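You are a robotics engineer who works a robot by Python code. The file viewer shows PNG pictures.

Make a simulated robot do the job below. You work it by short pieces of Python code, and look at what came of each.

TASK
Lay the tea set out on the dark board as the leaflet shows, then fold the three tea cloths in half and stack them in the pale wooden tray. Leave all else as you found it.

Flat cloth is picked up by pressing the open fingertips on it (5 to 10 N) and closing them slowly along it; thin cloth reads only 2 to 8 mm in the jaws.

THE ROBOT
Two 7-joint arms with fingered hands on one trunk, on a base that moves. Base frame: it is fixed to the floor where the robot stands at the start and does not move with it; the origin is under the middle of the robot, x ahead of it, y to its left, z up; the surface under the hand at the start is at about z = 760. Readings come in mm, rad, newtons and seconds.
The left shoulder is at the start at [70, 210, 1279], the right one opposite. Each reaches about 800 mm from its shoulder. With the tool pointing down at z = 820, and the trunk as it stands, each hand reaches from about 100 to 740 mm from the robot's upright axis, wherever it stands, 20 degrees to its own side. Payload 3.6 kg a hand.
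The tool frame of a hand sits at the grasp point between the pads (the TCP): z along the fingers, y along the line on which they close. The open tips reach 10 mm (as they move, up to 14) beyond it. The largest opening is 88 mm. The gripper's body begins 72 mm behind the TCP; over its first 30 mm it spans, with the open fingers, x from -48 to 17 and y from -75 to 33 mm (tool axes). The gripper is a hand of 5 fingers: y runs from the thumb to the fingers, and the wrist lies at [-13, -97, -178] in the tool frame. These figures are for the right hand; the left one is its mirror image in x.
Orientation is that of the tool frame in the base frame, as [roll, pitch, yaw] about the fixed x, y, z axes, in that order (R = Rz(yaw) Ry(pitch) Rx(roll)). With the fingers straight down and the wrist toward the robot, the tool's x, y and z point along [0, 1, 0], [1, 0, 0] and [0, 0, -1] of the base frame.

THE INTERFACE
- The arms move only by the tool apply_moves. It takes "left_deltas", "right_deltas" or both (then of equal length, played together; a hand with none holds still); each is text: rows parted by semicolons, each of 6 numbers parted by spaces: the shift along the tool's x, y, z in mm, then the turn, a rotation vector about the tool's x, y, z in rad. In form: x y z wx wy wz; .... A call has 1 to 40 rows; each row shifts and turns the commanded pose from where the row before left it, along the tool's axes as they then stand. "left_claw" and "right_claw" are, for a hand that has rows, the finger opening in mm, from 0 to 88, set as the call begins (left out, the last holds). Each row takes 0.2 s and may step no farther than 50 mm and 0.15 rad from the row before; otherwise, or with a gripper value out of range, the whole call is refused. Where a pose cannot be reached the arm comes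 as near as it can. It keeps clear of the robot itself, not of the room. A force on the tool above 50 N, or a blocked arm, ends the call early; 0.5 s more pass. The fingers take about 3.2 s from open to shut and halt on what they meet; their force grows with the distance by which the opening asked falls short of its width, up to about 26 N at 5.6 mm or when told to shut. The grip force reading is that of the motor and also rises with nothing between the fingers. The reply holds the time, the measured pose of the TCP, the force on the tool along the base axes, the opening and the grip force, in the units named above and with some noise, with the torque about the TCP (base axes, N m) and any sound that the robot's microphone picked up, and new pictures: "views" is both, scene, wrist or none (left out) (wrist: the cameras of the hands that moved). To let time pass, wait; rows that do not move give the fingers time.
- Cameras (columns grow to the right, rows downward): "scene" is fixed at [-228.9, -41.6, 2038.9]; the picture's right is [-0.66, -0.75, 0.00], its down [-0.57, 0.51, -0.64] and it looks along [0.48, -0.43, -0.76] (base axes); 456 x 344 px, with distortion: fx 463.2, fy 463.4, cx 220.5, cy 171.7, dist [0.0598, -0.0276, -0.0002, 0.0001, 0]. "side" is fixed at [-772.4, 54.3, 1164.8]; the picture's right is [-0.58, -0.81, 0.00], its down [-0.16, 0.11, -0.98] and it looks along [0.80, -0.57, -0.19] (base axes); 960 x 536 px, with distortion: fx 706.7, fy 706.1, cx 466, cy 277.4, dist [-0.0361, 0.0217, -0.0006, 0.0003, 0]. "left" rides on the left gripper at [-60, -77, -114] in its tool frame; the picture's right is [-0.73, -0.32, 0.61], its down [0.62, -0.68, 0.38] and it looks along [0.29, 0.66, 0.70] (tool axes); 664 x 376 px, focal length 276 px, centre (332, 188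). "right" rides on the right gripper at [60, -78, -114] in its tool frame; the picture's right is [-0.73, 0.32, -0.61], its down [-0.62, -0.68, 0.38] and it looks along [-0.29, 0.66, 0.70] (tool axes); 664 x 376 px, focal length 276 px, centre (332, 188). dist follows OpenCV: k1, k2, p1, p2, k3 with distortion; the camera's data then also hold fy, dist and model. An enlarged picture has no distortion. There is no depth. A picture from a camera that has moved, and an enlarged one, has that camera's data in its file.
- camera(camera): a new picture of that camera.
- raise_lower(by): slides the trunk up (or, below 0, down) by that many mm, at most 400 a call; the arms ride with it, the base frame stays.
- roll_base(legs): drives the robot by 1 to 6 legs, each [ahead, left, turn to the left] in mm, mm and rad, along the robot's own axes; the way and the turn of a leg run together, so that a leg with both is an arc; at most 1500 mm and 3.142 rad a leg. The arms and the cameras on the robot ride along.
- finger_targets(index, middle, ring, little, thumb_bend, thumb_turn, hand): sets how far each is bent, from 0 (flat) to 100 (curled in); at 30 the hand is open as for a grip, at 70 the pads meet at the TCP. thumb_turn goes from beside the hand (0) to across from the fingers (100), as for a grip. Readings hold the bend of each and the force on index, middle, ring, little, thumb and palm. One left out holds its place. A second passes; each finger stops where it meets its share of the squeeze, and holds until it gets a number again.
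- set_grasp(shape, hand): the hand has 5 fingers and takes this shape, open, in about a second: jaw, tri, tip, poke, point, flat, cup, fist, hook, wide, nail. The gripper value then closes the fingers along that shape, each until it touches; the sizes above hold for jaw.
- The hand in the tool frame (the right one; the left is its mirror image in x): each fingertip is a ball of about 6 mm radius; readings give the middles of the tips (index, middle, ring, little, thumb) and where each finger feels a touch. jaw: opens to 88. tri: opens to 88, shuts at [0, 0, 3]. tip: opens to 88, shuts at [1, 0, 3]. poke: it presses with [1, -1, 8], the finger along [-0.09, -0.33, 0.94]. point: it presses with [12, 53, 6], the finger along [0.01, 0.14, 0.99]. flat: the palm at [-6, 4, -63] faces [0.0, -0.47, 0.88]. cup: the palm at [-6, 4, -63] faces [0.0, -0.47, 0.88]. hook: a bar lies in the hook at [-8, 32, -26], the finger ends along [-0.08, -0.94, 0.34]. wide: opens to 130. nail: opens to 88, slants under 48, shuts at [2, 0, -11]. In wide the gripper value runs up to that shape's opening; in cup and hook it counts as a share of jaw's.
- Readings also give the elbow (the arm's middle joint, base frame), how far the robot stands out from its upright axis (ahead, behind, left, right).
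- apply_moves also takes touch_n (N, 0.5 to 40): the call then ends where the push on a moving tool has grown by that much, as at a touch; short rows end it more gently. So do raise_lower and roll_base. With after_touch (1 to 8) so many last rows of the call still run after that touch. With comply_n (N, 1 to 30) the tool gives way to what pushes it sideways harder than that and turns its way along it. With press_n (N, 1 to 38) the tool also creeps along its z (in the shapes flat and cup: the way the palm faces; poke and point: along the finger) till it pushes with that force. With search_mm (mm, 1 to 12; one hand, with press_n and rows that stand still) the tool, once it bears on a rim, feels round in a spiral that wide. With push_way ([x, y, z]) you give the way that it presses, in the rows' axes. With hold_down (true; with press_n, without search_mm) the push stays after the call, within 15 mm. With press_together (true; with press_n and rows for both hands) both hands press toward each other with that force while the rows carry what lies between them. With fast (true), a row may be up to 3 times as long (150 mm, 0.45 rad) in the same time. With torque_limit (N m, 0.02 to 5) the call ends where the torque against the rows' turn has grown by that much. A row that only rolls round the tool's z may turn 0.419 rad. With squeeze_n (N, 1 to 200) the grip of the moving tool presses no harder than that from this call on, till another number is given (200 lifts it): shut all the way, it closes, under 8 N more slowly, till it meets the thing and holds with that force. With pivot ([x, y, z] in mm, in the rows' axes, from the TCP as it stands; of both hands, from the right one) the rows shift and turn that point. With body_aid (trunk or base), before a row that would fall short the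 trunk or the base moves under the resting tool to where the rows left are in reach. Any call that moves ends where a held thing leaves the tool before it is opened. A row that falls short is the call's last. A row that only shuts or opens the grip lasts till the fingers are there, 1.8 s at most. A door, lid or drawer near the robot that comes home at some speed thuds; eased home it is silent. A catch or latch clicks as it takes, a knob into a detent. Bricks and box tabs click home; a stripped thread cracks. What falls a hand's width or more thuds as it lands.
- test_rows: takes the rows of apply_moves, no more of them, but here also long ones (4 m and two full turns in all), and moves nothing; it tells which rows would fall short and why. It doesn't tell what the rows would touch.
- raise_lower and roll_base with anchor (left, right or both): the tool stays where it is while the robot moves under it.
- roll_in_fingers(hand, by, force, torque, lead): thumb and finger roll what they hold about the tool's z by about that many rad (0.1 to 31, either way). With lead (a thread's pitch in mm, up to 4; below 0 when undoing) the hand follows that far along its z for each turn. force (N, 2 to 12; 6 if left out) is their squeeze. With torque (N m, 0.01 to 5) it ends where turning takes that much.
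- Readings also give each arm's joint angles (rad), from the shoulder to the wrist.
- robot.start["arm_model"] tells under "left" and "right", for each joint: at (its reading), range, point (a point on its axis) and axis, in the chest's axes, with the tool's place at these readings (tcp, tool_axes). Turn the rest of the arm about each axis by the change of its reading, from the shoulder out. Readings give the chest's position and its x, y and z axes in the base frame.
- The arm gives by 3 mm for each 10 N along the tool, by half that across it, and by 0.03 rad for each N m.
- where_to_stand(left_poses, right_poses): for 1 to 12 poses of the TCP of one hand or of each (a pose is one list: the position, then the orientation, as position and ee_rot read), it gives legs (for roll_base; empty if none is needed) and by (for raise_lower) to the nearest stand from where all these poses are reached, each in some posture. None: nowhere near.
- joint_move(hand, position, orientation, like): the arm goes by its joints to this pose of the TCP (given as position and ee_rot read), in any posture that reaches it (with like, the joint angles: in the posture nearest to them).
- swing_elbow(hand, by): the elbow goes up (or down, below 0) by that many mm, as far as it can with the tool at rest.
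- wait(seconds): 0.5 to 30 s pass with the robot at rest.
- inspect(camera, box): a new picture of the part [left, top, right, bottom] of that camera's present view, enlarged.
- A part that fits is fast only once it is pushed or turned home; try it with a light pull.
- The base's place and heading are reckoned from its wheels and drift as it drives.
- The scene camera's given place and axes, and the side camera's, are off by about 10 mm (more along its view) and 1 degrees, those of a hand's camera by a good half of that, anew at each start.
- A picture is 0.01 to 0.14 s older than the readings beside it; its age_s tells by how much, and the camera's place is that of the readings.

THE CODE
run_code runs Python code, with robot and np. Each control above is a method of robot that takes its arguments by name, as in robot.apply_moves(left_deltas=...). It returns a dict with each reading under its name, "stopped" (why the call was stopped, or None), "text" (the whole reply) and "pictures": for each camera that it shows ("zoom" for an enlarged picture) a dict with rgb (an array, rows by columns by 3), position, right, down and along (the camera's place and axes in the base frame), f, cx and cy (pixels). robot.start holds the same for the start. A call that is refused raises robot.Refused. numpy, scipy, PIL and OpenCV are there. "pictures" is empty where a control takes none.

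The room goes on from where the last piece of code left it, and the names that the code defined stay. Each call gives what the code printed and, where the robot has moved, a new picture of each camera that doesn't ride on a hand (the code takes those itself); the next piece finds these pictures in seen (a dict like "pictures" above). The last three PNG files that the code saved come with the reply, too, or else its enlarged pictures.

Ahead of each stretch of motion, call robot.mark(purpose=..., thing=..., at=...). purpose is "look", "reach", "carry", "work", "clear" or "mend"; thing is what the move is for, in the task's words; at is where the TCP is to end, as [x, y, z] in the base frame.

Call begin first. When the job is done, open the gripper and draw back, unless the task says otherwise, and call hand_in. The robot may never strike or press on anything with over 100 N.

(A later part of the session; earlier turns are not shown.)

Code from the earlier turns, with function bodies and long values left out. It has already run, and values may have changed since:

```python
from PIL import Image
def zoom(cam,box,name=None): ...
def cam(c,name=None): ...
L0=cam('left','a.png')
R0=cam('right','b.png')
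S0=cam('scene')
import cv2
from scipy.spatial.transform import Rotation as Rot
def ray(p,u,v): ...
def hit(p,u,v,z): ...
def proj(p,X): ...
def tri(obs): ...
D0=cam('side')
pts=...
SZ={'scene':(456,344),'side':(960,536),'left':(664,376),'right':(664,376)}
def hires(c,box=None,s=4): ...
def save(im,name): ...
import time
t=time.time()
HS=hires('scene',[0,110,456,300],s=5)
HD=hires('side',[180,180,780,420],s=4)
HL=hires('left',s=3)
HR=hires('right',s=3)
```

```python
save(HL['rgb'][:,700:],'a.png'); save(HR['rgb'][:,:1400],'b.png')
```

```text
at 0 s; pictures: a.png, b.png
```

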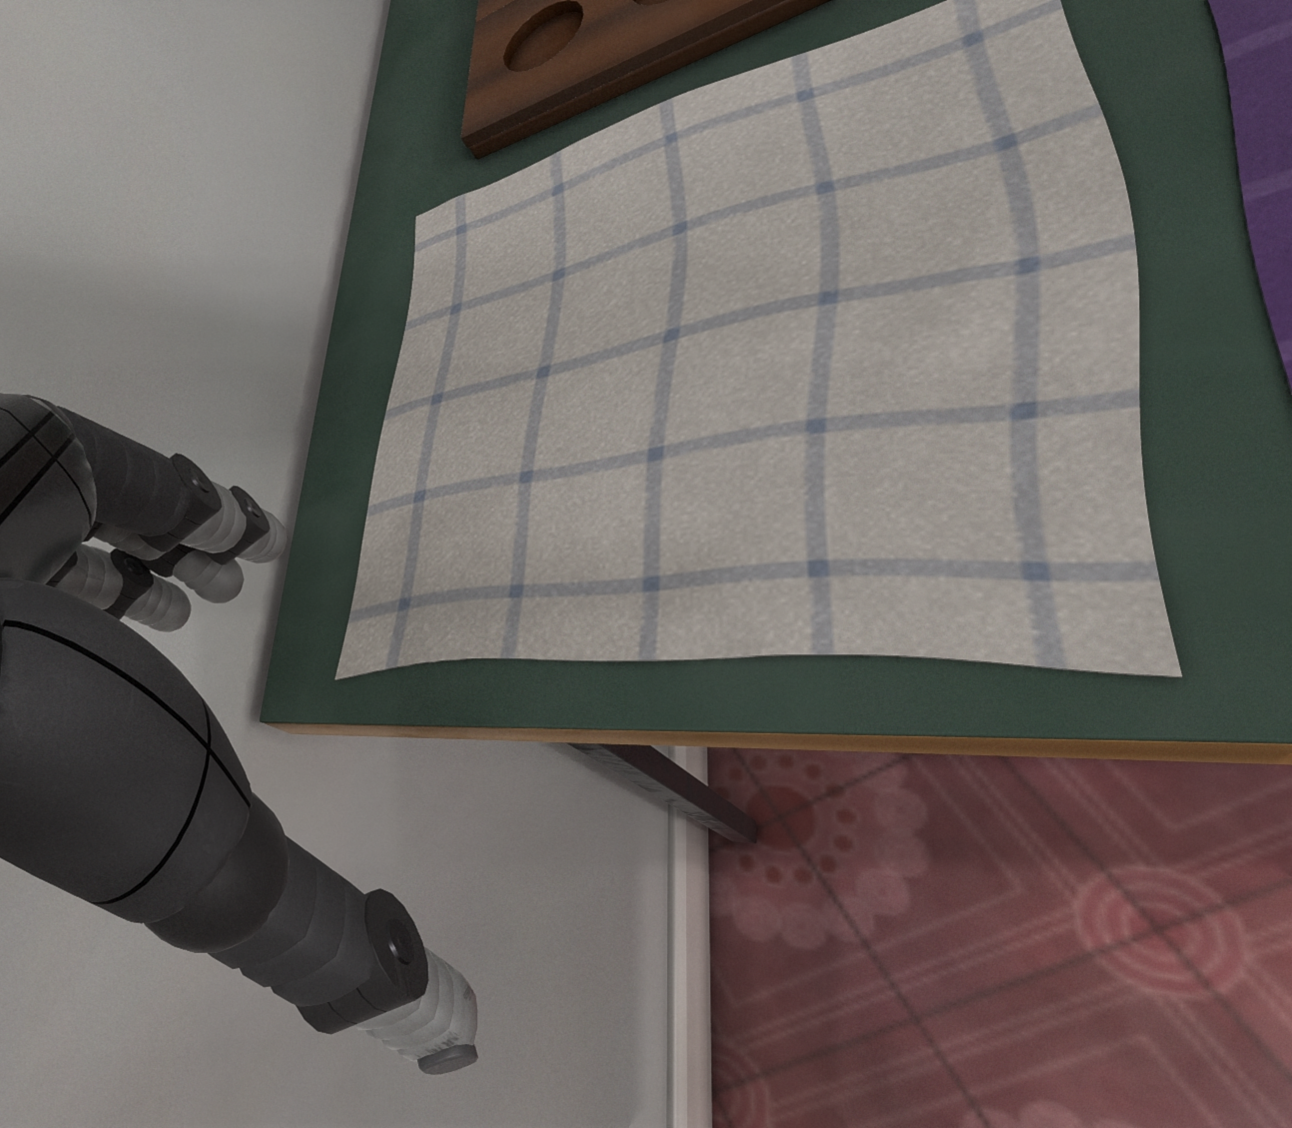

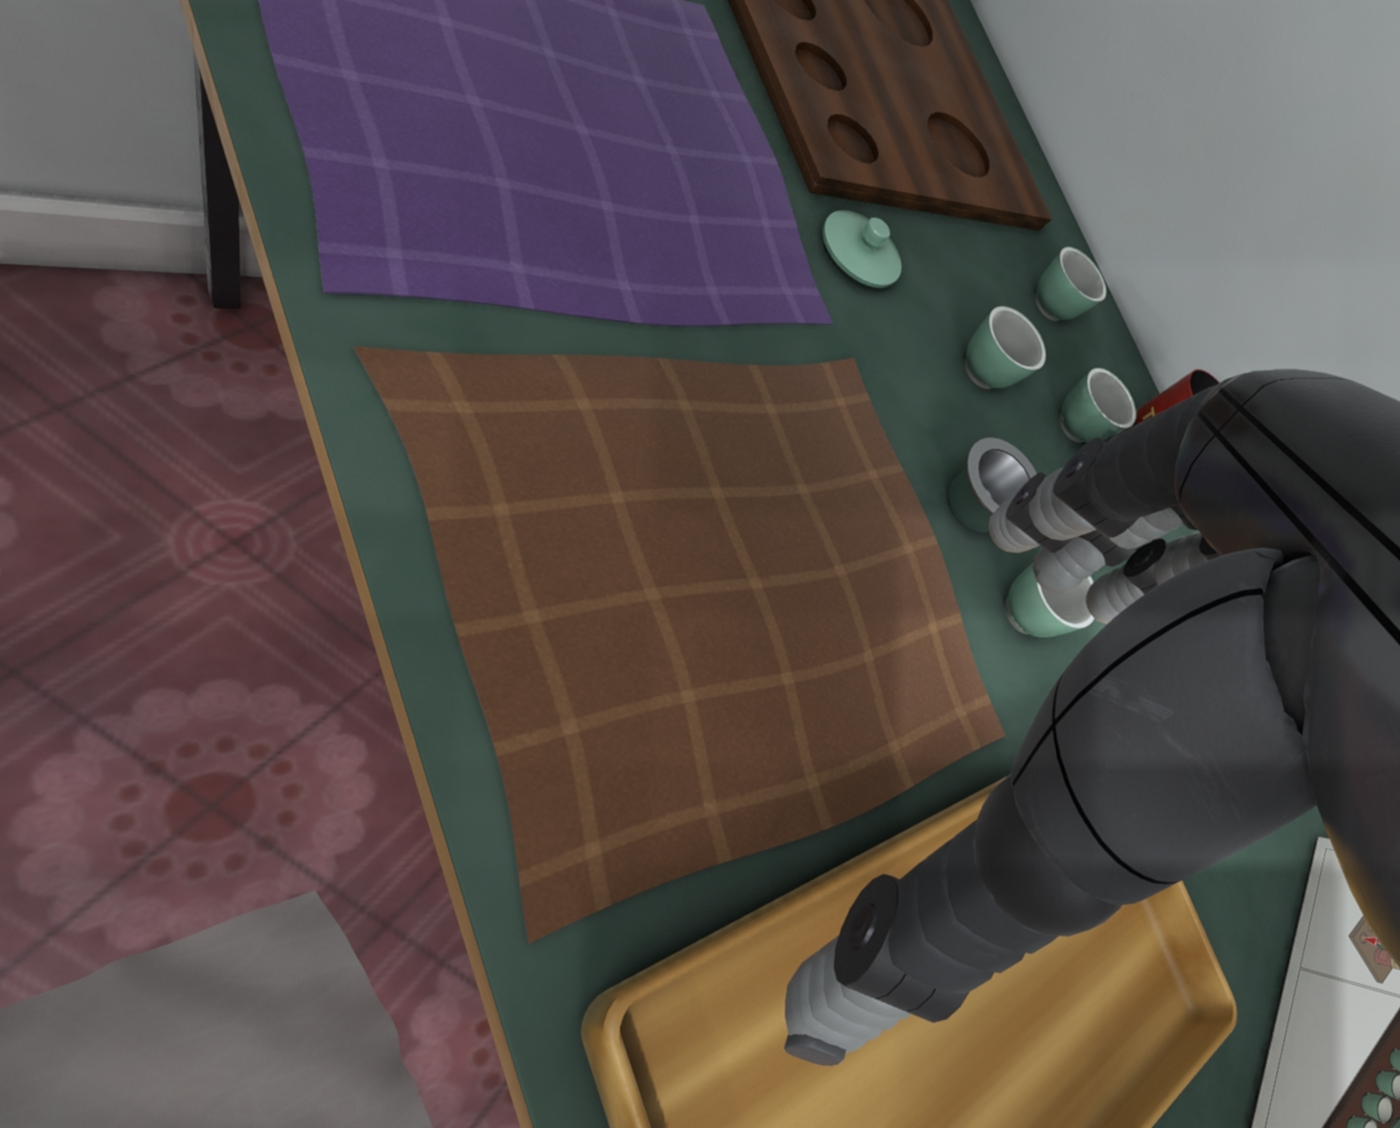

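```python
from scipy.optimize import least_squares
OS={'wBL':(171,540),'wBR':(544,514),'pBL':(581,505),'pBR':(946,480),'bBL':(983,470),'bFR':(1397,767),'BdFL':(219,496),'BdFR':(794,449),'BdBR':(790,197),'BdBL':(263,238),'tBL':(176,194),'tFR':(2137,719),'knob':(861,406),
'w11':(210,563),'w12':(286,555),'w13':(360,545),'w14':(435,545),'w15':(508,545),'w21':(202,625),'w22':(281,618),'w23':(357,608),'w24':(432,606),'w25':(508,607),'w31':(184,691),'w32':(263,685),'w33':(344,675),'w34':(422,672),'w35':(500,674),
'c1':(891,199),'c2':(1044,226),'c3':(983,309),'c4':(1239,353),'c5':(1864,578),'c6':(1984,602),'str':(1132,374),'caddy':(1068,117),'pitch':(1154,202),'pot':(1378,137),'lfBL':(1505,166),'lfTR':(2183,205)}
OD={'wBR':(142,643),'pBL':(192,640),'pBR':(664,645),'pFR':(549,800),'bBL':(715,640),'bBR':(1187,647),'bFL':(609,798),'bFR':(1176,803),'BdFR':(481,603),'BdBR':(573,504),'tFR':(2276,824),'knob':(576,570),'c1':(686,474),'c2':(862,489),'c3':(760,518),'c4':(1068,544),'c5':(1861,663),'c6':(2030,679),'str':(926,557),'caddy':(916,411),'pitch':(994,444),'pot':(1286,419),'lfBL':(1461,530),'lfTR':(2187,161),'Rthumb':(1218,250),'Rindex':(1072,230)}
OL={'wBL':(1116,216),'BdFL':(1161,138),'w11':(1161,229),'w12':(1258,189),'w13':(1371,138),'w14':(1505,95),'w15':(1670,39),'w21':(1157,309),'w22':(1260,274),'w23':(1380,229),'w24':(1524,188),'w25':(1704,143),'w31':(1137,399),'w32':(1244,372),'w33':(1372,334),'w34':(1528,297),'w35':(1728,264),'wFL':(1035,680),'wFR':(1882,677),'tFL':(960,720)}
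OR={'pBR':(832,323),'pFR':(323,292),'bFL':(355,347),'bBL':(853,358),'bBR':(1004,736),'bFR':(530,943),'BdBR':(1050,217),'c1':(1082,275),'c2':(1111,398),'c3':(1016,339),'knob':(878,228)}
st=robot.start
def pose(r,h): return np.array(r[h+'_position'],float), Rot.from_euler('xyz',r[h+'_ee_rot']).as_matrix()
for h,H in (('left',HL),('right',HR)):
    p,R=pose(st,h); tips=p+np.array(st[h+'_fingertips'])@R.T
    print(h,proj(H,tips))
p,R=pose(st,'right'); Rt=p+np.array(st['right_fingertips'])@R.T; print(proj(HD,Rt))
def adj(p,d):
    q=dict(p); R=Rot.from_rotvec(d[3:6]).as_matrix()
    q['position']=np.array(p['position'])+d[:3]
    for k in('right','down','along'): q[k]=R@np.array(p[k])
    return q
cams=[HS,HD,HL,HR]; obs=[OS,OD,OL,OR]
names=sorted({k for o in obs for k in o}-{'Rthumb','Rindex'})
def init(k):
    ob=[(c,*o[k]) for c,o in zip(cams,obs) if k in o]
    return tri(ob)[0] if len(ob)>1 else hit(*ob[0],760)
X0=np.array([init(k) for k in names])
def res(x):
    cs=[adj(c,x[6*i:6*i+6]) for i,c in enumerate(cams)]
    zt,zb,zc=x[24:27]; X=dict(zip(names,x[27:].reshape(-1,3))); X['Rthumb']=Rt[4]; X['Rindex']=Rt[0]
    r=[]
    for c,o in zip(cs,obs):
        ks=list(o); e=proj(c,[X[k] for k in ks])-np.array([o[k] for k in ks])
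        w=np.array([1/3 if k[0]=='R' else 1/1.5 for k in ks])[:,None]
        r+=list((e*w).ravel())
    for i,(sp,sr) in enumerate([(8,.012),(8,.012),(4,.007),(4,.007)]):
        r+=list(x[6*i:6*i+3]/sp)+list(x[6*i+3:6*i+6]/sr)
    for k in names:
        if k[0] in 'wpb' and k not in('pot','pitch'): r.append((X[k][2]-zt-2)/1.0)
        if k[0]=='t': r.append((X[k][2]-zt)/.5)
        if k[:2]=='Bd': r.append((X[k][2]-zb)/.3)
        if k[0]=='c' and k!='caddy': r.append((X[k][2]-zc)/.3)
    r.append((zt-760)/5)
    return np.array(r)
x0=np.r_[np.zeros(24),760,778,805,X0.ravel()]
s=least_squares(res,x0,loss='soft_l1',x_scale=np.r_[[1,1,1,.001,.001,.001]*4,np.ones(len(x0)-24)])
print(np.sqrt(np.mean(s.fun**2)),s.x[24:27])
for i in range(4): print(s.x[6*i:6*i+3],np.degrees(s.x[6*i+3:6*i+6]).round(2).tolist())
XB=dict(zip(names,s.x[27:].reshape(-1,3))); dS,dD,dL0,dR0=[s.x[6*i:6*i+6].copy() for i in range(4)]
e=XB['tFL']-XB['tFR']; print('edge',e,np.degrees(np.arctan2(e[1],e[0]))-90)
TH=np.arctan2(e[1],e[0])-np.pi/2
RT=Rot.from_euler('z',TH).as_matrix()
for k in names: print(k,XB[k],RT.T@XB[k])
```

```text
left [[ 941.4  530.4]
 [ 898.   572.5]
 [ 847.5  606.2]
 [ 748.9  622.7]
 [1112.8 1029.1]]
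right [[1042.3  530.6]
 [1086.7  567.7]
 [1137.1  602.7]
 [1228.9  621. ]
 [ 866.5 1014.2]]
[[1061.3  202.2]
 [1085.6  201.1]
 [1111.5  191.9]
 [1137.7  156.5]
 [1202.3  223.2]]
0.380842249038017 [759.5 776.9 802.6]
[2.8 6.8 9.1] [0.04, -0.25, -0.2]
[13.  -1.6  0.4] [-0.38, -0.27, -0.0]
[-3.8 -0.   5.1] [-0.15, 0.1, -0.14]
[ 0.8 -2.8  2.5] [-0.81, -0.29, 0.17]
edge [ 765.6 1061.4    0.1] -35.80459016164109
BdBL [1048.  -329.9  776.9] [1043.   345.5  776.9]
BdBR [ 821.4 -645.9  776.9] [1044.   -43.3  776.9]
BdFL [ 856.4 -193.3  776.9] [807.6 344.3 776.9]
BdFR [ 629.1 -506.7  776.9] [806.7 -42.9 776.9]
bBL [ 538.4 -598.   762.3] [ 786.5 -170.   762.3]
bBR [ 389.4 -796.4  761.3] [ 781.7 -418.1  761.3]
bFL [ 339.8 -445.4  761.3] [ 536.2 -162.4  761.3]
bFR [ 190.4 -643.8  761.6] [ 531.1 -410.7  761.6]
c1 [ 748.8 -687.6  802.6] [1009.5 -119.6  802.6]
c2 [ 653.5 -753.9  802.6] [ 971.  -229.1  802.6]
c3 [ 621.6 -669.9  802.6] [ 896.  -179.6  802.6]
c4 [ 472.8 -777.3  802.6] [ 838.2 -353.8  802.6]
c5 [  71.6 -947.2  802.6] [ 612.2 -726.3  802.6]
c6 [   9.9 -989.   802.7] [ 586.6 -796.4  802.7]
caddy [ 702.  -820.   834.2] [1049.  -254.4  834.2]
knob [ 618.6 -557.1  789.7] [827.6 -89.9 789.7]
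lfBL [  491.7 -1078.7   765.4] [1029.8 -587.2  765.4]
lfTR [   54.  -1146.1  1024.6] [ 714.3 -897.9 1024.6]
pBL [ 698.  -375.   761.7] [785.5 104.2 761.7]
pBR [ 549.6 -574.3  761.4] [ 781.7 -144.2  761.4]
pFR [ 350.7 -421.9  761.8] [ 531.3 -137.   761.8]
pitch [ 597.6 -810.2  832.6] [ 958.6 -307.5  832.6]
pot [ 531.  -972.2  839.8] [ 999.4 -477.8  839.8]
str [ 512.3 -712.2  796.6] [ 832.1 -277.8  796.6]
tBL [1150.6 -306.5  759.5] [1112.5  424.5  759.5]
tFL [668.   42.  759.5] [517.2 424.8 759.5]
tFR [  -97.6 -1019.4   759.3] [ 517.2 -883.8  759.3]
w11 [ 823.2 -164.4  761.5] [763.9 348.2 761.5]
w12 [ 795.2 -205.1  761.5] [764.9 298.8 761.5]
w13 [ 769.1 -246.7  761.5] [768.1 249.9 761.5]
w14 [ 736.2 -283.3  761.2] [762.8 200.9 761.2]
w15 [ 703.6 -320.3  761.3] [758.  151.8 761.3]
w21 [ 781.7 -137.3  761.3] [714.3 345.9 761.3]
w22 [ 752.4 -178.1  761.4] [714.4 295.7 761.4]
w23 [ 725.8 -219.3  761.4] [717.  246.7 761.4]
w24 [ 694.3 -256.9  761.4] [713.4 197.9 761.4]
w25 [ 660.7 -293.3  761.1] [707.5 148.7 761.1]
w31 [ 744.5 -104.7  761.5] [665.  350.6 761.5]
w32 [ 714.6 -145.1  761.4] [664.4 300.4 761.4]
w33 [ 686.7 -187.2  761.4] [666.5 249.9 761.4]
w34 [ 655.5 -226.7  761.6] [664.3 199.7 761.6]
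w35 [ 620.1 -263.5  761.8] [657.1 149.1 761.8]
wBL [ 857.8 -154.1  761.5] [785.8 376.8 761.5]
wBR [ 708.5 -352.2  761.5] [780.7 128.8 761.5]
wFL [658.4  -0.3 761.5] [534.1 385.  761.5]
wFR [ 509.2 -198.1  761.5] [528.9 137.3 761.5]
at 0 s; pictures: none, as the robot has not moved
```

```python
def toT(p):
    q=dict(p)
    for k in('position','right','down','along'): q[k]=RT.T@np.array(p[k],float)
    return q
TS=toT(adj(HS,dS)); TD=toT(adj(HD,dD))
from PIL import ImageDraw
def ortho(p,z,a0,a1,l0,l1,s=2.,grid=50):
    # picture: up = +a, left = +l
    A=np.arange(a1,a0,-1/s); Lx=np.arange(l1,l0,-1/s)
    LL,AA=np.meshgrid(Lx,A); P=np.stack([AA.ravel(),LL.ravel(),np.full(AA.size,z)],1)
    uv=proj(p,P); behind=((P-p['position'])@p['along'])<=0; uv[behind]=-1
    uv=uv.reshape(AA.shape+(2,)).astype(np.float32)
    im=cv2.remap(p['rgb'],uv[...,0],uv[...,1],cv2.INTER_LINEAR)
    if grid:
        for a in range(int(np.ceil(a0/grid))*grid,int(a1),grid):
            y=int(round((a1-a)*s)); cv2.line(im,(0,y),(12,y),(255,255,0),1); cv2.putText(im,str(a),(14,y+4),0,.4,(255,255,0),1)
            for l in range(int(np.ceil(l0/grid))*grid,int(l1),grid):
                x=int(round((l1-l)*s)); cv2.drawMarker(im,(x,y),(255,255,0),cv2.MARKER_CROSS,5,1)
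        for l in range(int(np.ceil(l0/grid))*grid,int(l1),grid):
            x=int(round((l1-l)*s)); cv2.putText(im,str(l),(x-12,12),0,.4,(255,255,0),1)
    return im
def circ(c,r,z,n=72):
    t=np.linspace(0,2*np.pi,n,endpoint=False); return np.stack([c[0]+r*np.cos(t),c[1]+r*np.sin(t),np.full(n,z)],1)
from scipy.ndimage import map_coordinates, gaussian_filter
from scipy.optimize import minimize
def fitcirc(ps,c,r,z,freez=False,freer=True,sig=1.0,rng=3):
    ims=[gaussian_filter(p['rgb'].astype(np.float32),(sig,sig,0)) for p in ps]
    def sc(x):
        tot=0
        for p,im in zip(ps,ims):
            uv=proj(p,circ(x[:2],x[2],x[3],120)); tg=np.roll(uv,-1,0)-np.roll(uv,1,0); n=np.stack([tg[:,1],-tg[:,0]],1); n/=np.linalg.norm(n,axis=1)[:,None]
            a=uv+n*1.; b=uv-n*1.
            d=np.stack([map_coordinates(im[...,k],[a[:,1],a[:,0]],order=1)-map_coordinates(im[...,k],[b[:,1],b[:,0]],order=1) for k in range(3)],1)
            tot+=np.sqrt(np.linalg.norm(d,axis=1)).mean()
        return -tot
    best=[]
    for da in np.arange(-rng,rng+.1,1):
        for dl in np.arange(-rng,rng+.1,1):
            for dr in ((-1,0,1) if freer else (0,)):
                x=np.array([c[0]+da,c[1]+dl,r+dr,z]); best.append((sc(x),tuple(x)))
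    x=np.array(min(best)[1]); idx=[0,1]+([2] if freer else [])+([3] if freez else [])
    def g(y):
        xx=x.copy(); xx[idx]=y; return sc(xx)
    o=minimize(g,x[idx],method='Nelder-Mead',options=dict(initial_simplex=np.vstack([x[idx],x[idx]+.6*np.eye(len(idx))]),xatol=.03,fatol=1e-3))
    x[idx]=o.x; return x,round(-o.fun,2)
save(ortho(TS,776.9,790,1060,-60,360,3),'a.png')
save(ortho(TS,759.5,480,1130,-900,440,1.1),'b.png')
print(hit(toT(R0),105,297,0),hit(toT(R0),0,335,0),hit(toT(R0),142,375,0), hit(toT(S0),356,337,0),hit(toT(S0),288,342,0))
```

```text
[ 508.6 -293.6    0. ] [ 301.8 -292.2    0. ] [ 539.4 -548.     0. ] [ 547.5 -835.     0. ] [ 553.1 -534.2    0. ]
at 0 s; pictures: a.png, b.png
```

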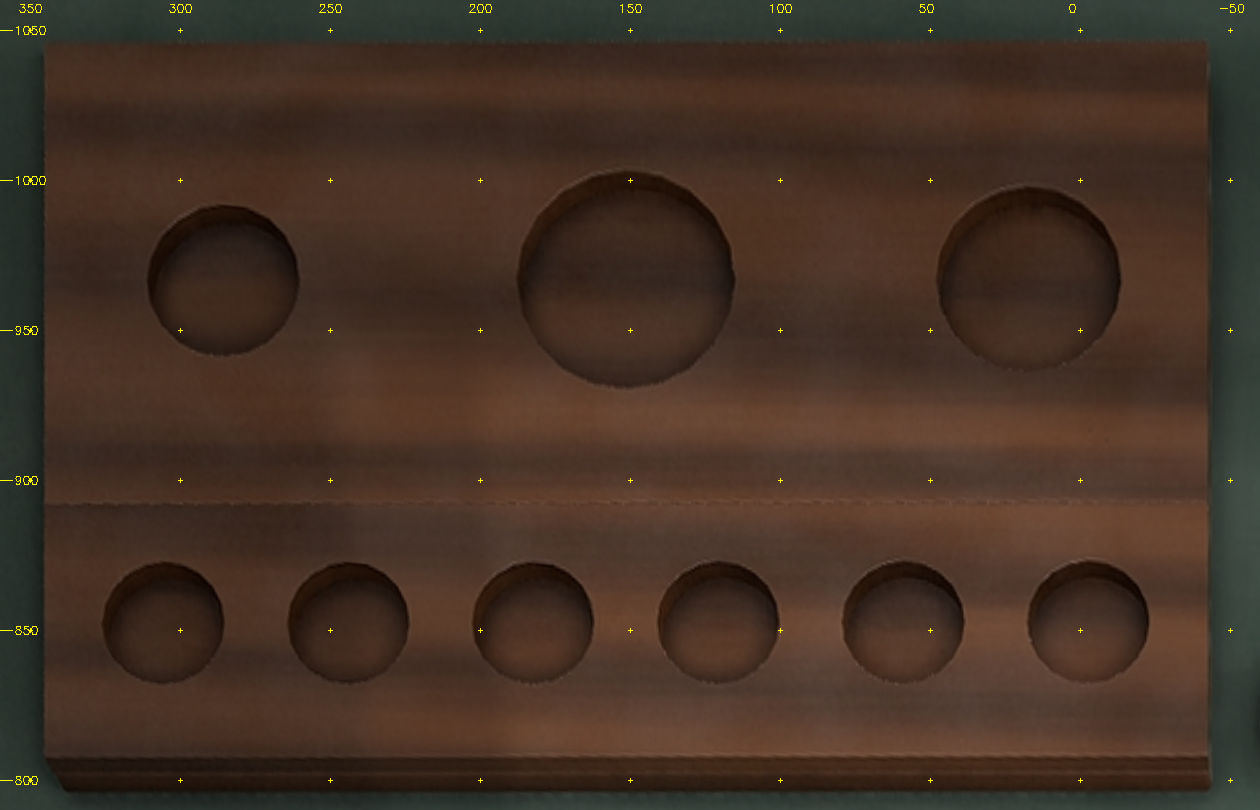

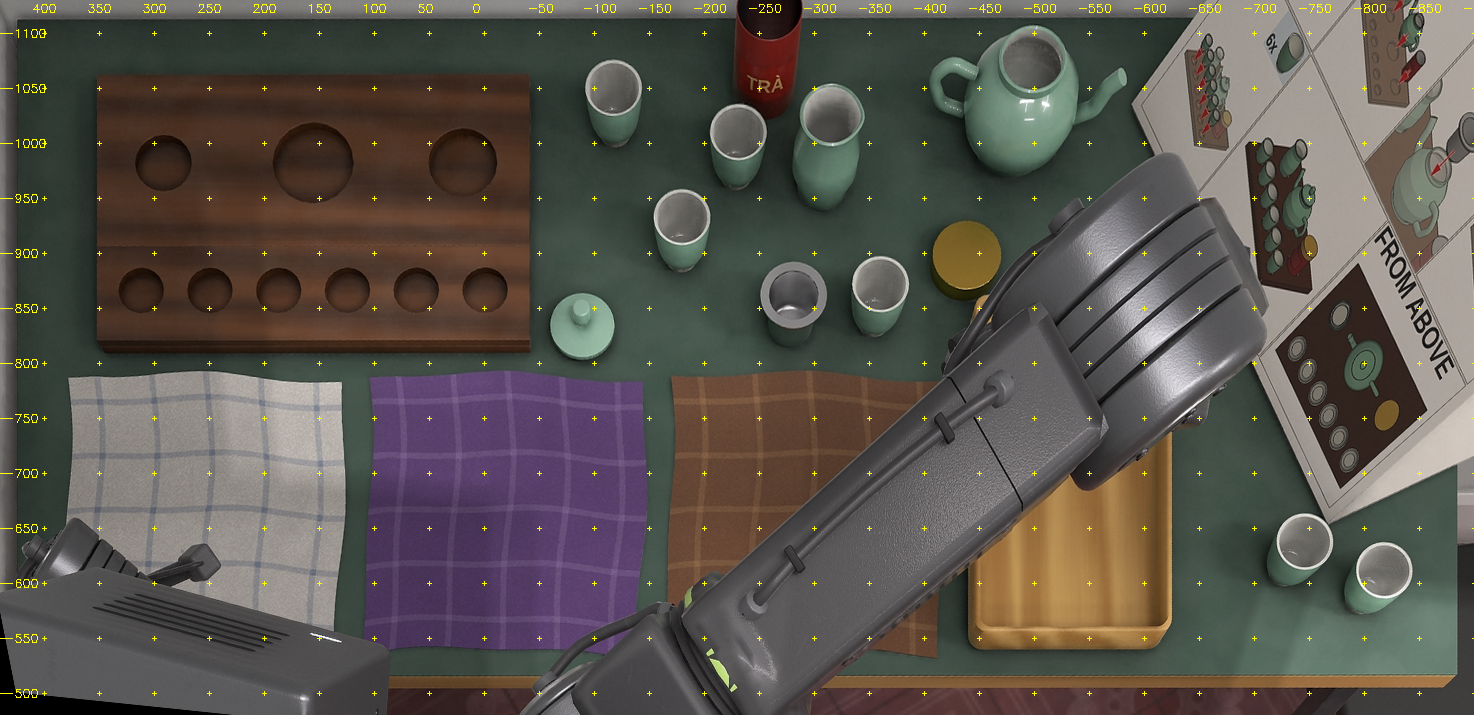

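```python
z=zoom('right',[0,250,220,376],'a.png'); z=zoom('scene',[250,280,400,344],'b.png')
G={}
for k,c,r in [('Hp',(966.5,285.5),25),('Ht',(967,151.3),36),('Hc',(967,17),30.5)]+[('H%d'%i,(852.7,305.5-61.7*i),20) for i in range(6)]:
    G[k]=fitcirc([TS],c,r,776.9,rng=1); print(k,G[k])
for k,r in [('c1',24.5),('c2',24.5),('c3',24.5),('c4',24.5),('c5',24.5),('c6',24.5),('caddy',26.5),('pitch',25),('pot',26.5),('str',28.5)]:
    x=RT.T@XB[k]; G[k]=fitcirc([TS,TD],x[:2],r,x[2],freez=True,rng=1); print(k,G[k])
G['gold']=fitcirc([TS,TD],(882,-432),29.5,775,freez=True,rng=4); print(G['gold'])
G['lid']=fitcirc([TS,TD],(827,-90),28.5,771,freez=True,rng=2); print(G['lid'])
def draw(p,curves,box=None,s=1,col=(255,0,255)):
    im=p['rgb'].copy()
    if box is None: box=[0,0,im.shape[1],im.shape[0]]
    im=im[box[1]:box[3],box[0]:box[2]]; im=cv2.resize(im,None,fx=s,fy=s,interpolation=cv2.INTER_CUBIC)
    for c in curves:
        for u,v in (proj(p,c)-box[:2]+.5)*s-.5:
            if abs(u)<1e4 and abs(v)<1e4: cv2.circle(im,(int(round(u)),int(round(v))),1,col,-1)
    return im
cs=[circ(g[0][:2],g[0][2],g[0][3],36) for g in G.values()]
save(draw(TS,cs,[780,60,1540,480],2),'c.png')
```

```text
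Hp (array([966.6, 285.6,  25.2, 776.9]), np.float64(5.83))
Ht (array([966.7, 151.5,  36.1, 776.9]), np.float64(5.62))
Hc (array([966.9,  17.2,  30.6, 776.9]), np.float64(5.28))
H0 (array([852.4, 305.6,  20.3, 776.9]), np.float64(5.75))
H1 (array([852.4, 244. ,  20.2, 776.9]), np.float64(5.92))
H2 (array([852.6, 182.4,  20.2, 776.9]), np.float64(6.16))
H3 (array([852.6, 120.7,  20.2, 776.9]), np.float64(6.1))
H4 (array([852.6,  59. ,  20.2, 776.9]), np.float64(6.31))
H5 (array([852.8,  -2.7,  20.3, 776.9]), np.float64(6.58))
c1 (array([1009.4, -118.9,   24.9,  803.2]), np.float64(15.89))
c2 (array([ 971.6, -228.6,   24.8,  802.1]), np.float64(17.82))
c3 (array([ 896.5, -179. ,   24.7,  802.4]), np.float64(19.71))
c4 (array([ 837.4, -353.5,   24.8,  802.6]), np.float64(20.17))
c5 (array([ 611.4, -726.3,   24.7,  802.4]), np.float64(20.32))
c6 (array([ 585.6, -795.7,   24.8,  803.3]), np.float64(18.61))
caddy (array([1048.9, -253.6,   27.5,  834.7]), np.float64(18.04))
pitch (array([ 959.5, -306.9,   27. ,  831.5]), np.float64(15.35))
pot (array([1000.2, -477.6,   27.1,  840.6]), np.float64(12.86))
str (array([ 831.9, -277.6,   29.3,  797.5]), np.float64(16.04))
(array([ 887.4, -435.7,   30.9,  772.9]), np.float64(12.08))
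(array([826.3, -89.6,  28.9, 770.2]), np.float64(18.01))
at 0 s; pictures: a.png, b.png, c.png
```

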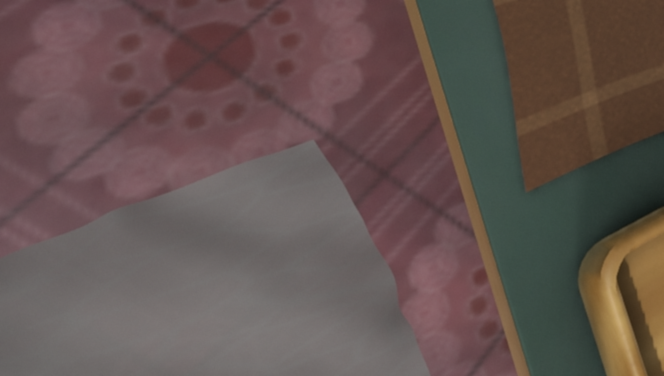

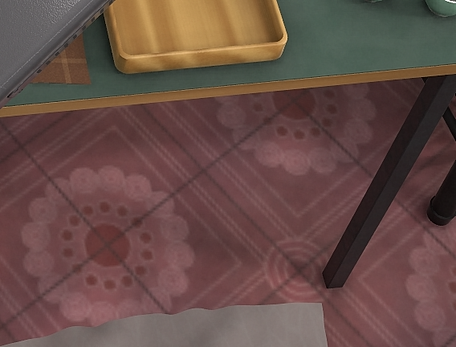

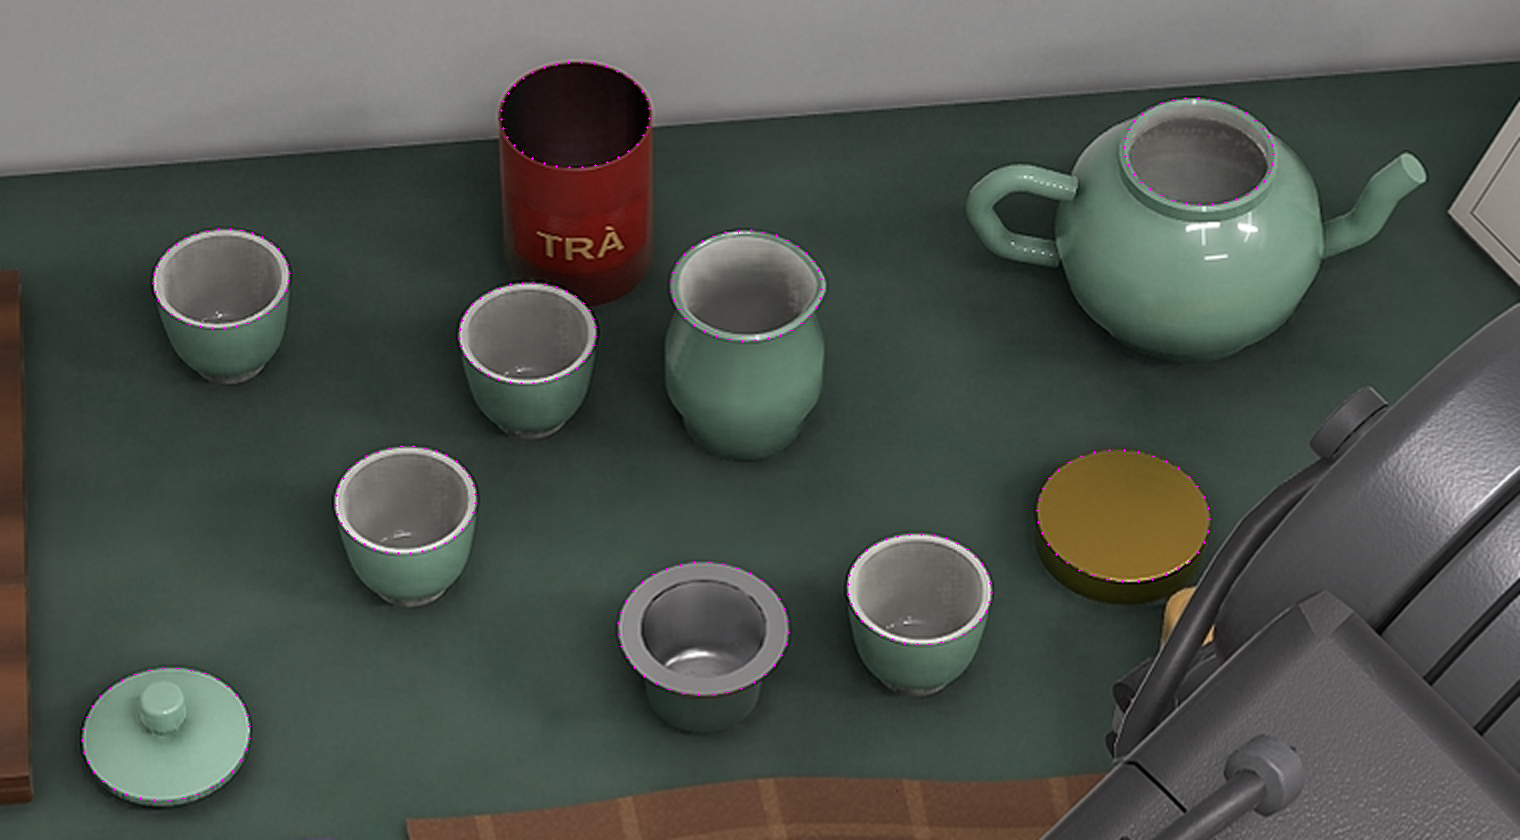

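```python
zz=hires('side',[540,195,740,365],s=6)
# leaflet corners in HD -> this picture
def conv(p,q,uv):
    return [((u-p['cx'])/p['f']*q['f']+q['cx'],(v-p['cy'])/p['f']*q['f']+q['cy']) for u,v in uv]
src=np.float32(conv(HD,zz,[(1680,97),(2187,161),(1912,716),(1461,530)]))
W,H=1600,1200
M=cv2.getPerspectiveTransform(src,np.float32([(0,0),(W,0),(W,H),(0,H)]))
im=cv2.warpPerspective(zz['rgb'],M,(W,H),flags=cv2.INTER_CUBIC); save(np.clip(im*1.4,0,255).astype(np.uint8),'a.png')
a=zoom('scene',[200,122,250,172]); b=zoom('side',[390,275,460,330])
save(cv2.resize(a['rgb'],None,fx=2,fy=2,interpolation=cv2.INTER_CUBIC),'b.png'); save(b,'c.png')
```

```text
at 0 s; pictures: a.png, b.png, c.png
```

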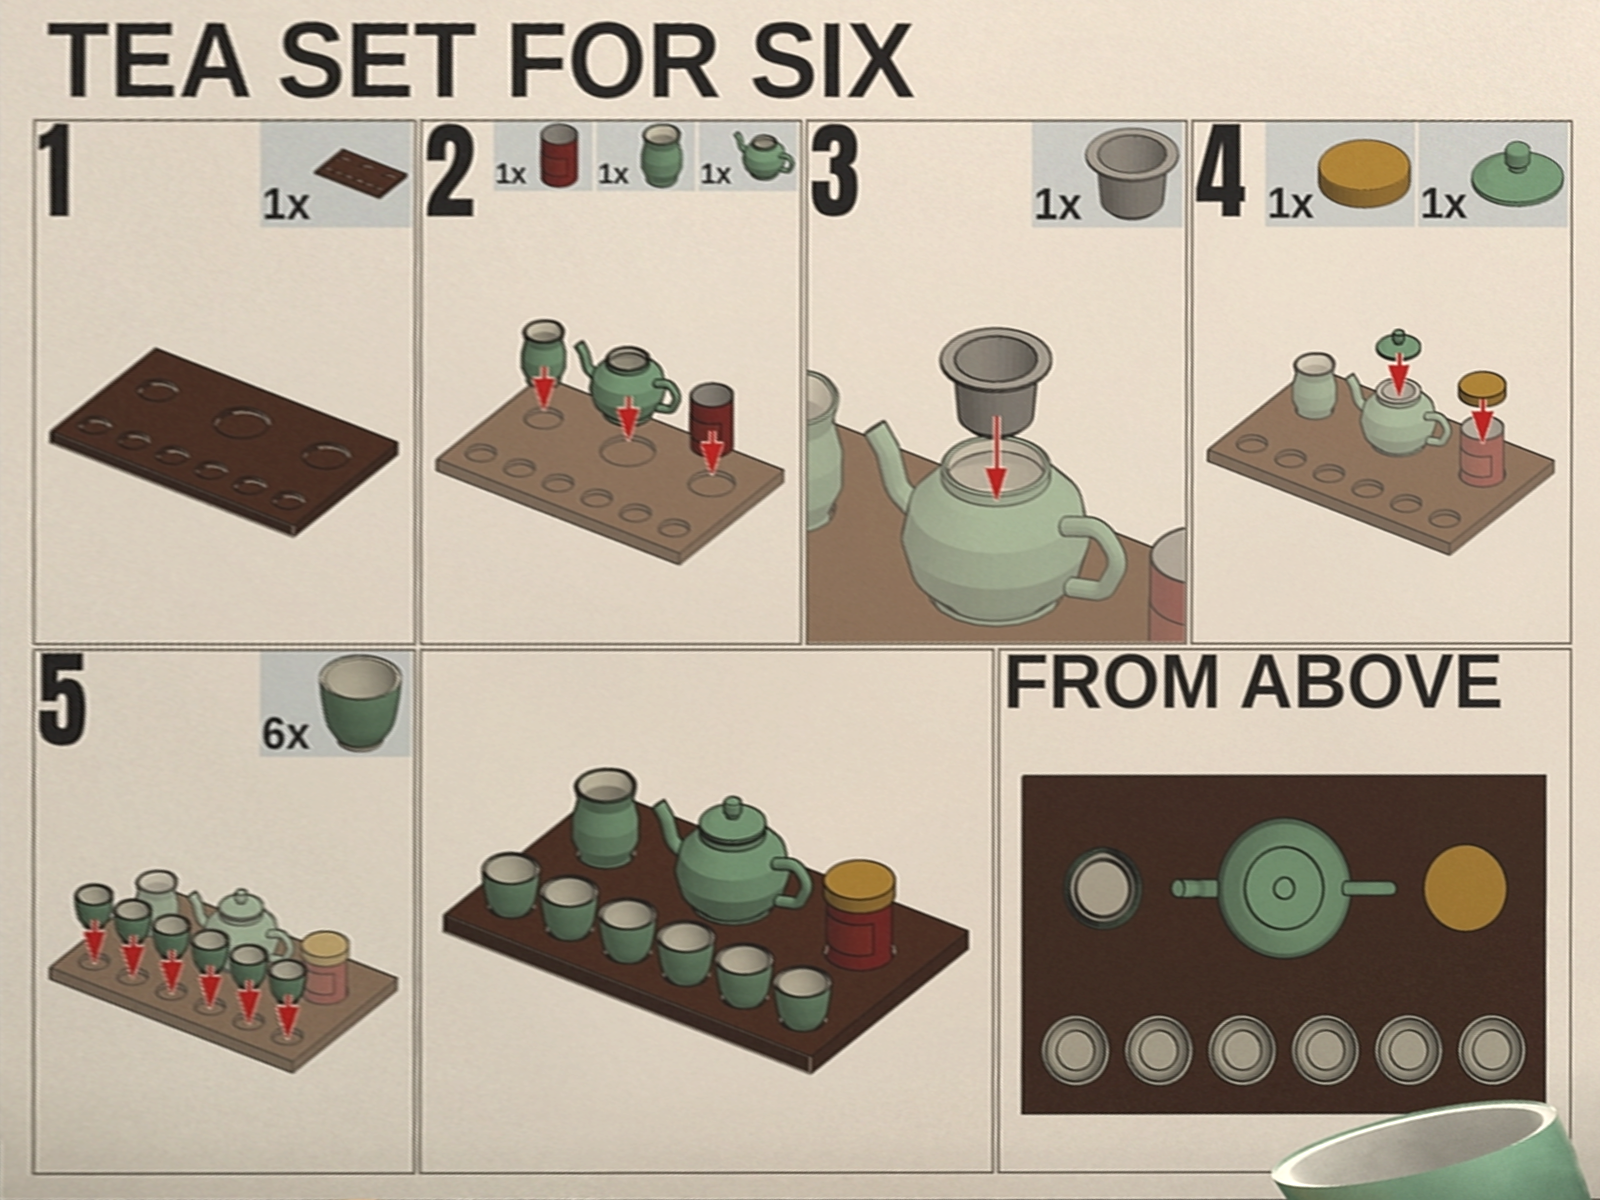

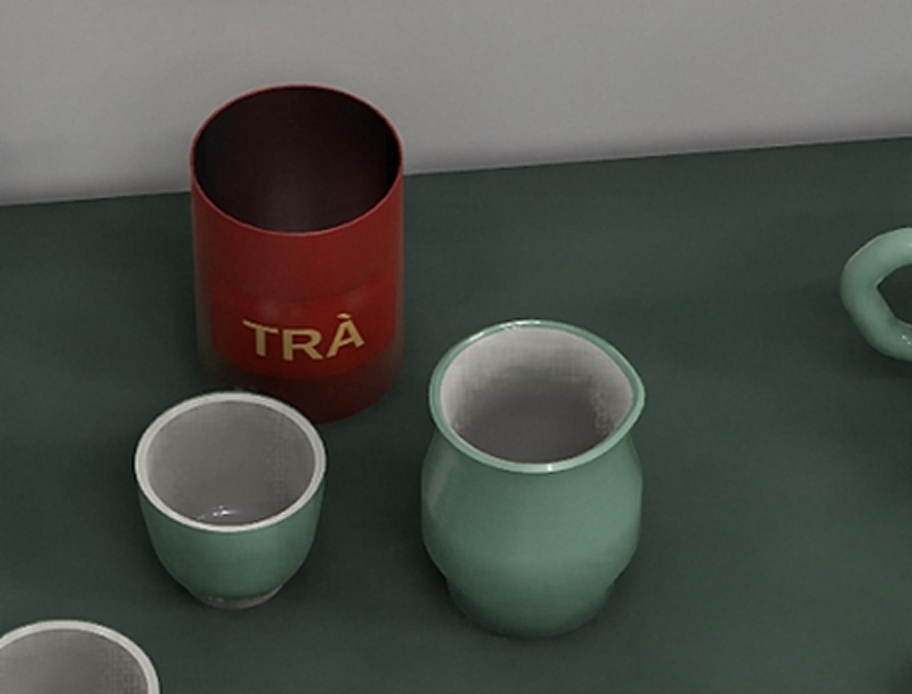

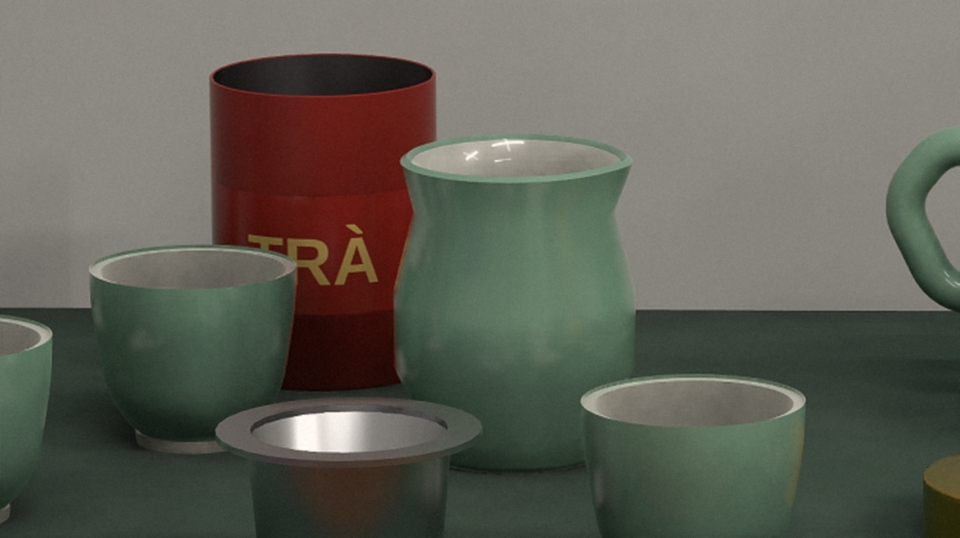

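```python
HD6=hires('side',[300,270,560,345],s=6); TD6=toT(adj(HD6,dD))
def profile(p,c,w=50,z0=755,z1=850,s=5):
    d=np.array([c[0],c[1],0])-p['position']*[1,1,0]; d/=np.linalg.norm(d); rt=np.array([d[1],-d[0],0])
    U,Z=np.meshgrid(np.arange(-w,w,1/s),np.arange(z1,z0,-1/s))
    P=np.array([c[0],c[1],0])+U.ravel()[:,None]*rt+Z.ravel()[:,None]*np.array([0,0,1.])
    uv=proj(p,P).reshape(U.shape+(2,)).astype(np.float32); im=cv2.remap(p['rgb'],uv[...,0],uv[...,1],cv2.INTER_CUBIC)
    im=np.clip(im*1.4,0,255).astype(np.uint8)
    for z in range(760,z1,10):
        for u in range(-w//10*10,w,10): cv2.drawMarker(im,(int((u+w)*s),int((z1-z)*s)),(255,255,0) if u else (255,0,0),cv2.MARKER_CROSS,5,1)
        cv2.putText(im,str(z),(0,int((z1-z)*s)-2),0,.4,(255,255,0),1)
    return im
g=lambda k:G[k][0]
save(np.hstack([profile(TD6,g('pot'),100),profile(TD6,g('pitch'),40)]),'a.png')
save(np.hstack([profile(TD6,g(k),40,s=4) for k in('c4','str','lid','gold')]),'b.png')
a=zoom('scene',[355,150,415,200]); 
save(np.hstack([cv2.resize(np.clip(im[820:960,1040:1180]*1.6,0,255).astype(np.uint8),(700,700),interpolation=cv2.INTER_CUBIC),cv2.resize(np.clip(a['rgb']*1.5,0,255).astype(np.uint8),(920,700),interpolation=cv2.INTER_CUBIC)]),'c.png')
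```

```text
at 0 s; pictures: a.png, b.png, c.png
```

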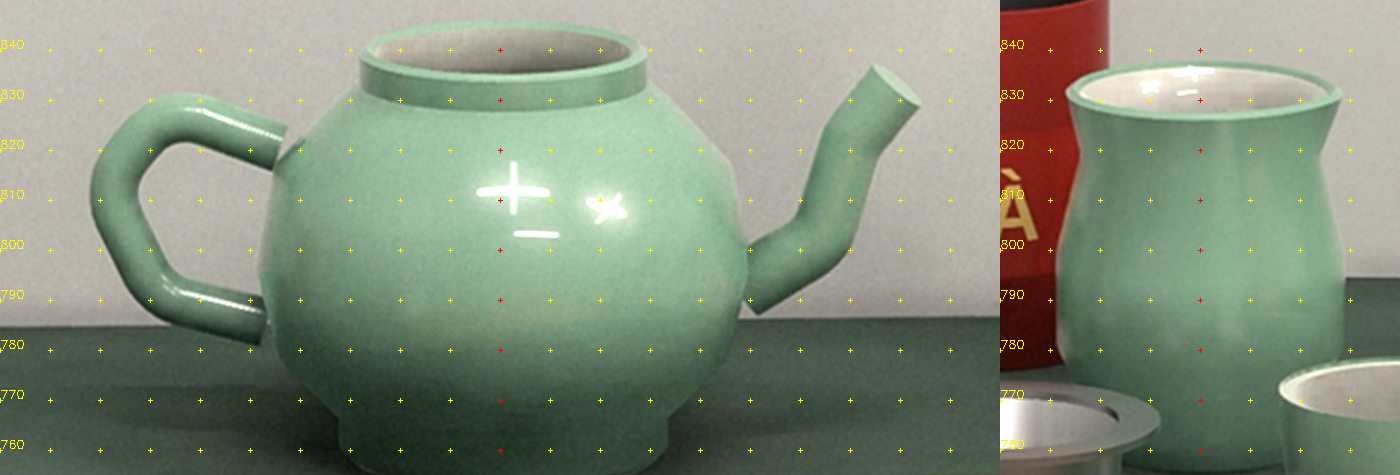

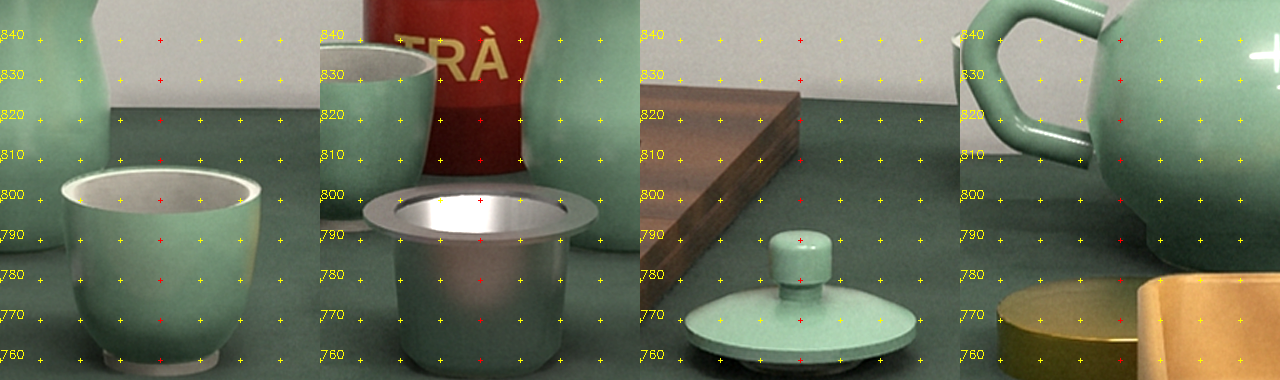

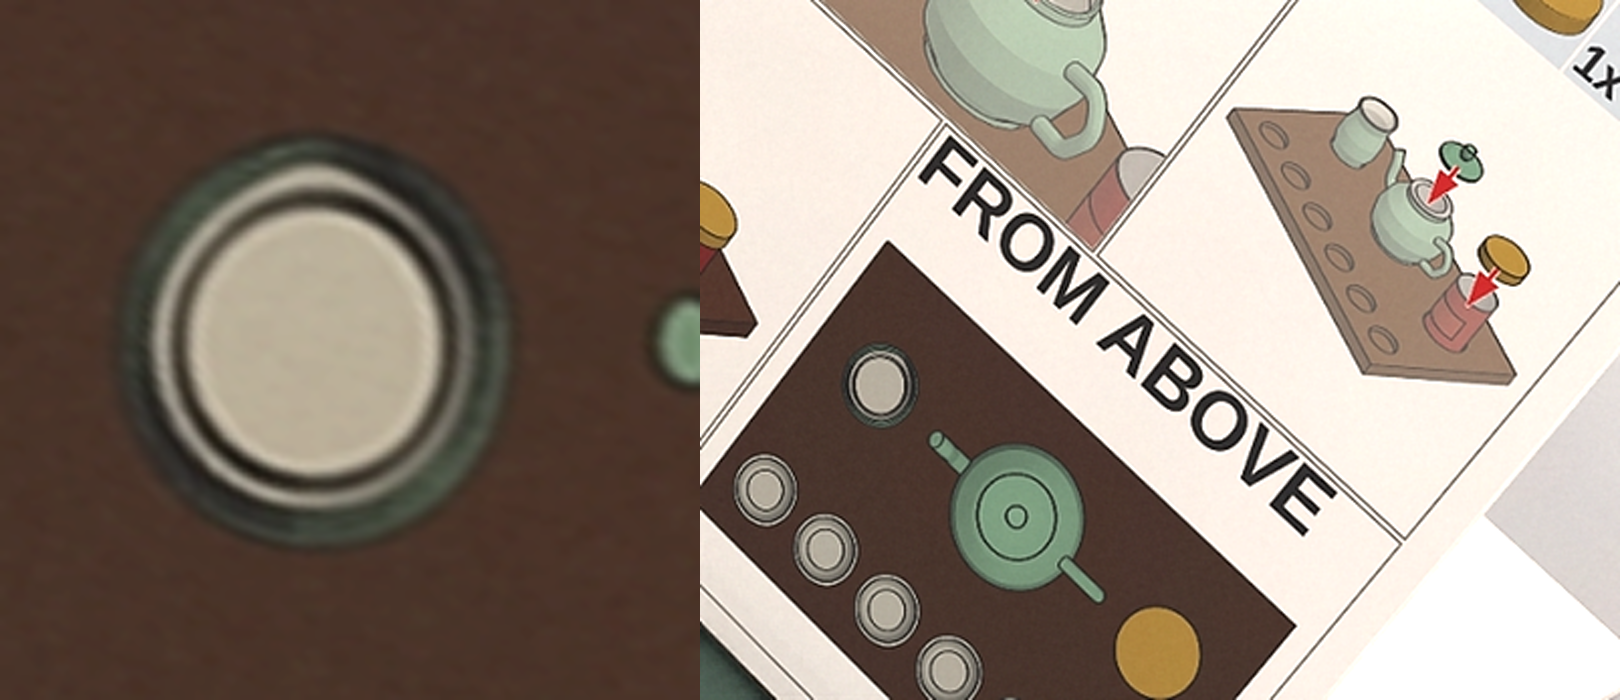

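```python
AM=robot.start['arm_model']
def fk(h,q,full=False):
    m=AM[h]; R=np.eye(3); t=np.zeros(3); P=[]; A=[]
    for i in range(7):
        ax=np.array(m['axis'][i]); ax=ax/np.linalg.norm(ax); pt=np.array(m['point'][i])
        P.append(R@pt+t); A.append(R@ax)
        th=q[i]-m['at'][i]; K=np.array([[0,-ax[2],ax[1]],[ax[2],0,-ax[0]],[-ax[1],ax[0],0]])
        Ri=np.eye(3)+np.sin(th)*K+(1-np.cos(th))*K@K
        t=R@(pt-Ri@pt)+t; R=R@Ri
    p=R@np.array(m['tcp'])+t; Rt_=R@np.array(m['tool_axes']).T
    return (p,Rt_,np.array(P),np.array(A)) if full else (p,Rt_)
print(fk('left',st['left_joint angles']))
def Rdown(phi,tilt=0,side=0):
    # fingers down, tool y at heading phi (deg); tilt>0 points the fingers forward (along +y)
    return Rot.from_euler('z',phi,degrees=True).as_matrix()@np.array([[0,1,0],[1,0,0],[0,0,-1.]])@Rot.from_euler('xy',[-tilt,side],degrees=True).as_matrix()
def rowtxt(rows): return '; '.join(' '.join('%.2f'%v for v in r[:3])+' '+' '.join('%.5f'%v for v in r[3:]) for r in rows)
def delta(p0,R0,p1,R1): return np.r_[R0.T@(np.array(p1)-p0),Rot.from_matrix(R0.T@R1).as_rotvec()]
p,R=pose(st,'left')
r=robot.test_rows(left_deltas=rowtxt([delta(p,R,[400,100,800],R)])); print(r)
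for x in (250,200,150,100,50,0):
    r=robot.test_rows(left_deltas=rowtxt([delta(p,R,[400,100,800],Rdown(-90)),delta([400,100,800],Rdown(-90),[x,0,760],Rdown(-90))])); print(x,r['text'])
```

```text
(array([ 543.8,  -55.4, -360.1]), array([[ 0.,  1.,  0.],
       [ 1., -0., -0.],
       [-0.,  0., -1.]]))
{'stopped': None, 'text': 'every row is in reach\nleft fingertips at the last pose, as now bent (base frame): [[448.0, 96.0, 799.0], [449.0, 110.0, 798.0], [449.0, 124.0, 801.0], [447.0, 137.0, 817.0], [349.0, 101.0, 800.0]]', 'every row is in reach': '', 'left fingertips at the last pose, as now bent (base frame)': [[448.0, 96.0, 799.0], [449.0, 110.0, 798.0], [449.0, 124.0, 801.0], [447.0, 137.0, 817.0], [349.0, 101.0, 800.0]], 'pictures': {}}
250 every row is in reach
left fingertips at the last pose, as now bent (base frame): [[244.0, -48.0, 759.0], [258.0, -49.0, 758.0], [272.0, -49.0, 761.0], [285.0, -47.0, 777.0], [249.0, 51.0, 760.0]]
200 every row is in reach
left fingertips at the last pose, as now bent (base frame): [[194.0, -48.0, 759.0], [208.0, -49.0, 758.0], [222.0, -49.0, 761.0], [235.0, -47.0, 777.0], [199.0, 51.0, 760.0]]
150 every row is in reach
left fingertips at the last pose, as now bent (base frame): [[144.0, -48.0, 759.0], [158.0, -49.0, 758.0], [172.0, -49.0, 761.0], [185.0, -47.0, 777.0], [149.0, 51.0, 760.0]]
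100 every row is in reach
left fingertips at the last pose, as now bent (base frame): [[94.0, -48.0, 759.0], [108.0, -49.0, 758.0], [122.0, -49.0, 761.0], [135.0, -47.0, 777.0], [99.0, 51.0, 760.0]]
50 every row is in reach
left fingertips at the last pose, as now bent (base frame): [[44.0, -48.0, 759.0], [58.0, -49.0, 758.0], [72.0, -49.0, 761.0], [85.0, -47.0, 777.0], [49.0, 51.0, 760.0]]
0 left hand would fall short: row 2 (row 2: the arm would meet the robot's body; short by 19.0 mm and 0.0 rad; no clear posture reaches the last pose from here; it does with the base -71.0 mm ahead and 71.0 to the left; it does with the tool turned by [-0.192, 0.192, 0.0] rad about the base axes; with body_aid the robot looks for a place from which the rows are in reach)
left fingertips at the last pose, as now bent (base frame): [[-6.0, -48.0, 759.0], [8.0, -49.0, 758.0], [22.0, -49.0, 761.0], [35.0, -47.0, 777.0], [-1.0, 51.0, 760.0]]
at 0 s; pictures: scene, side
```

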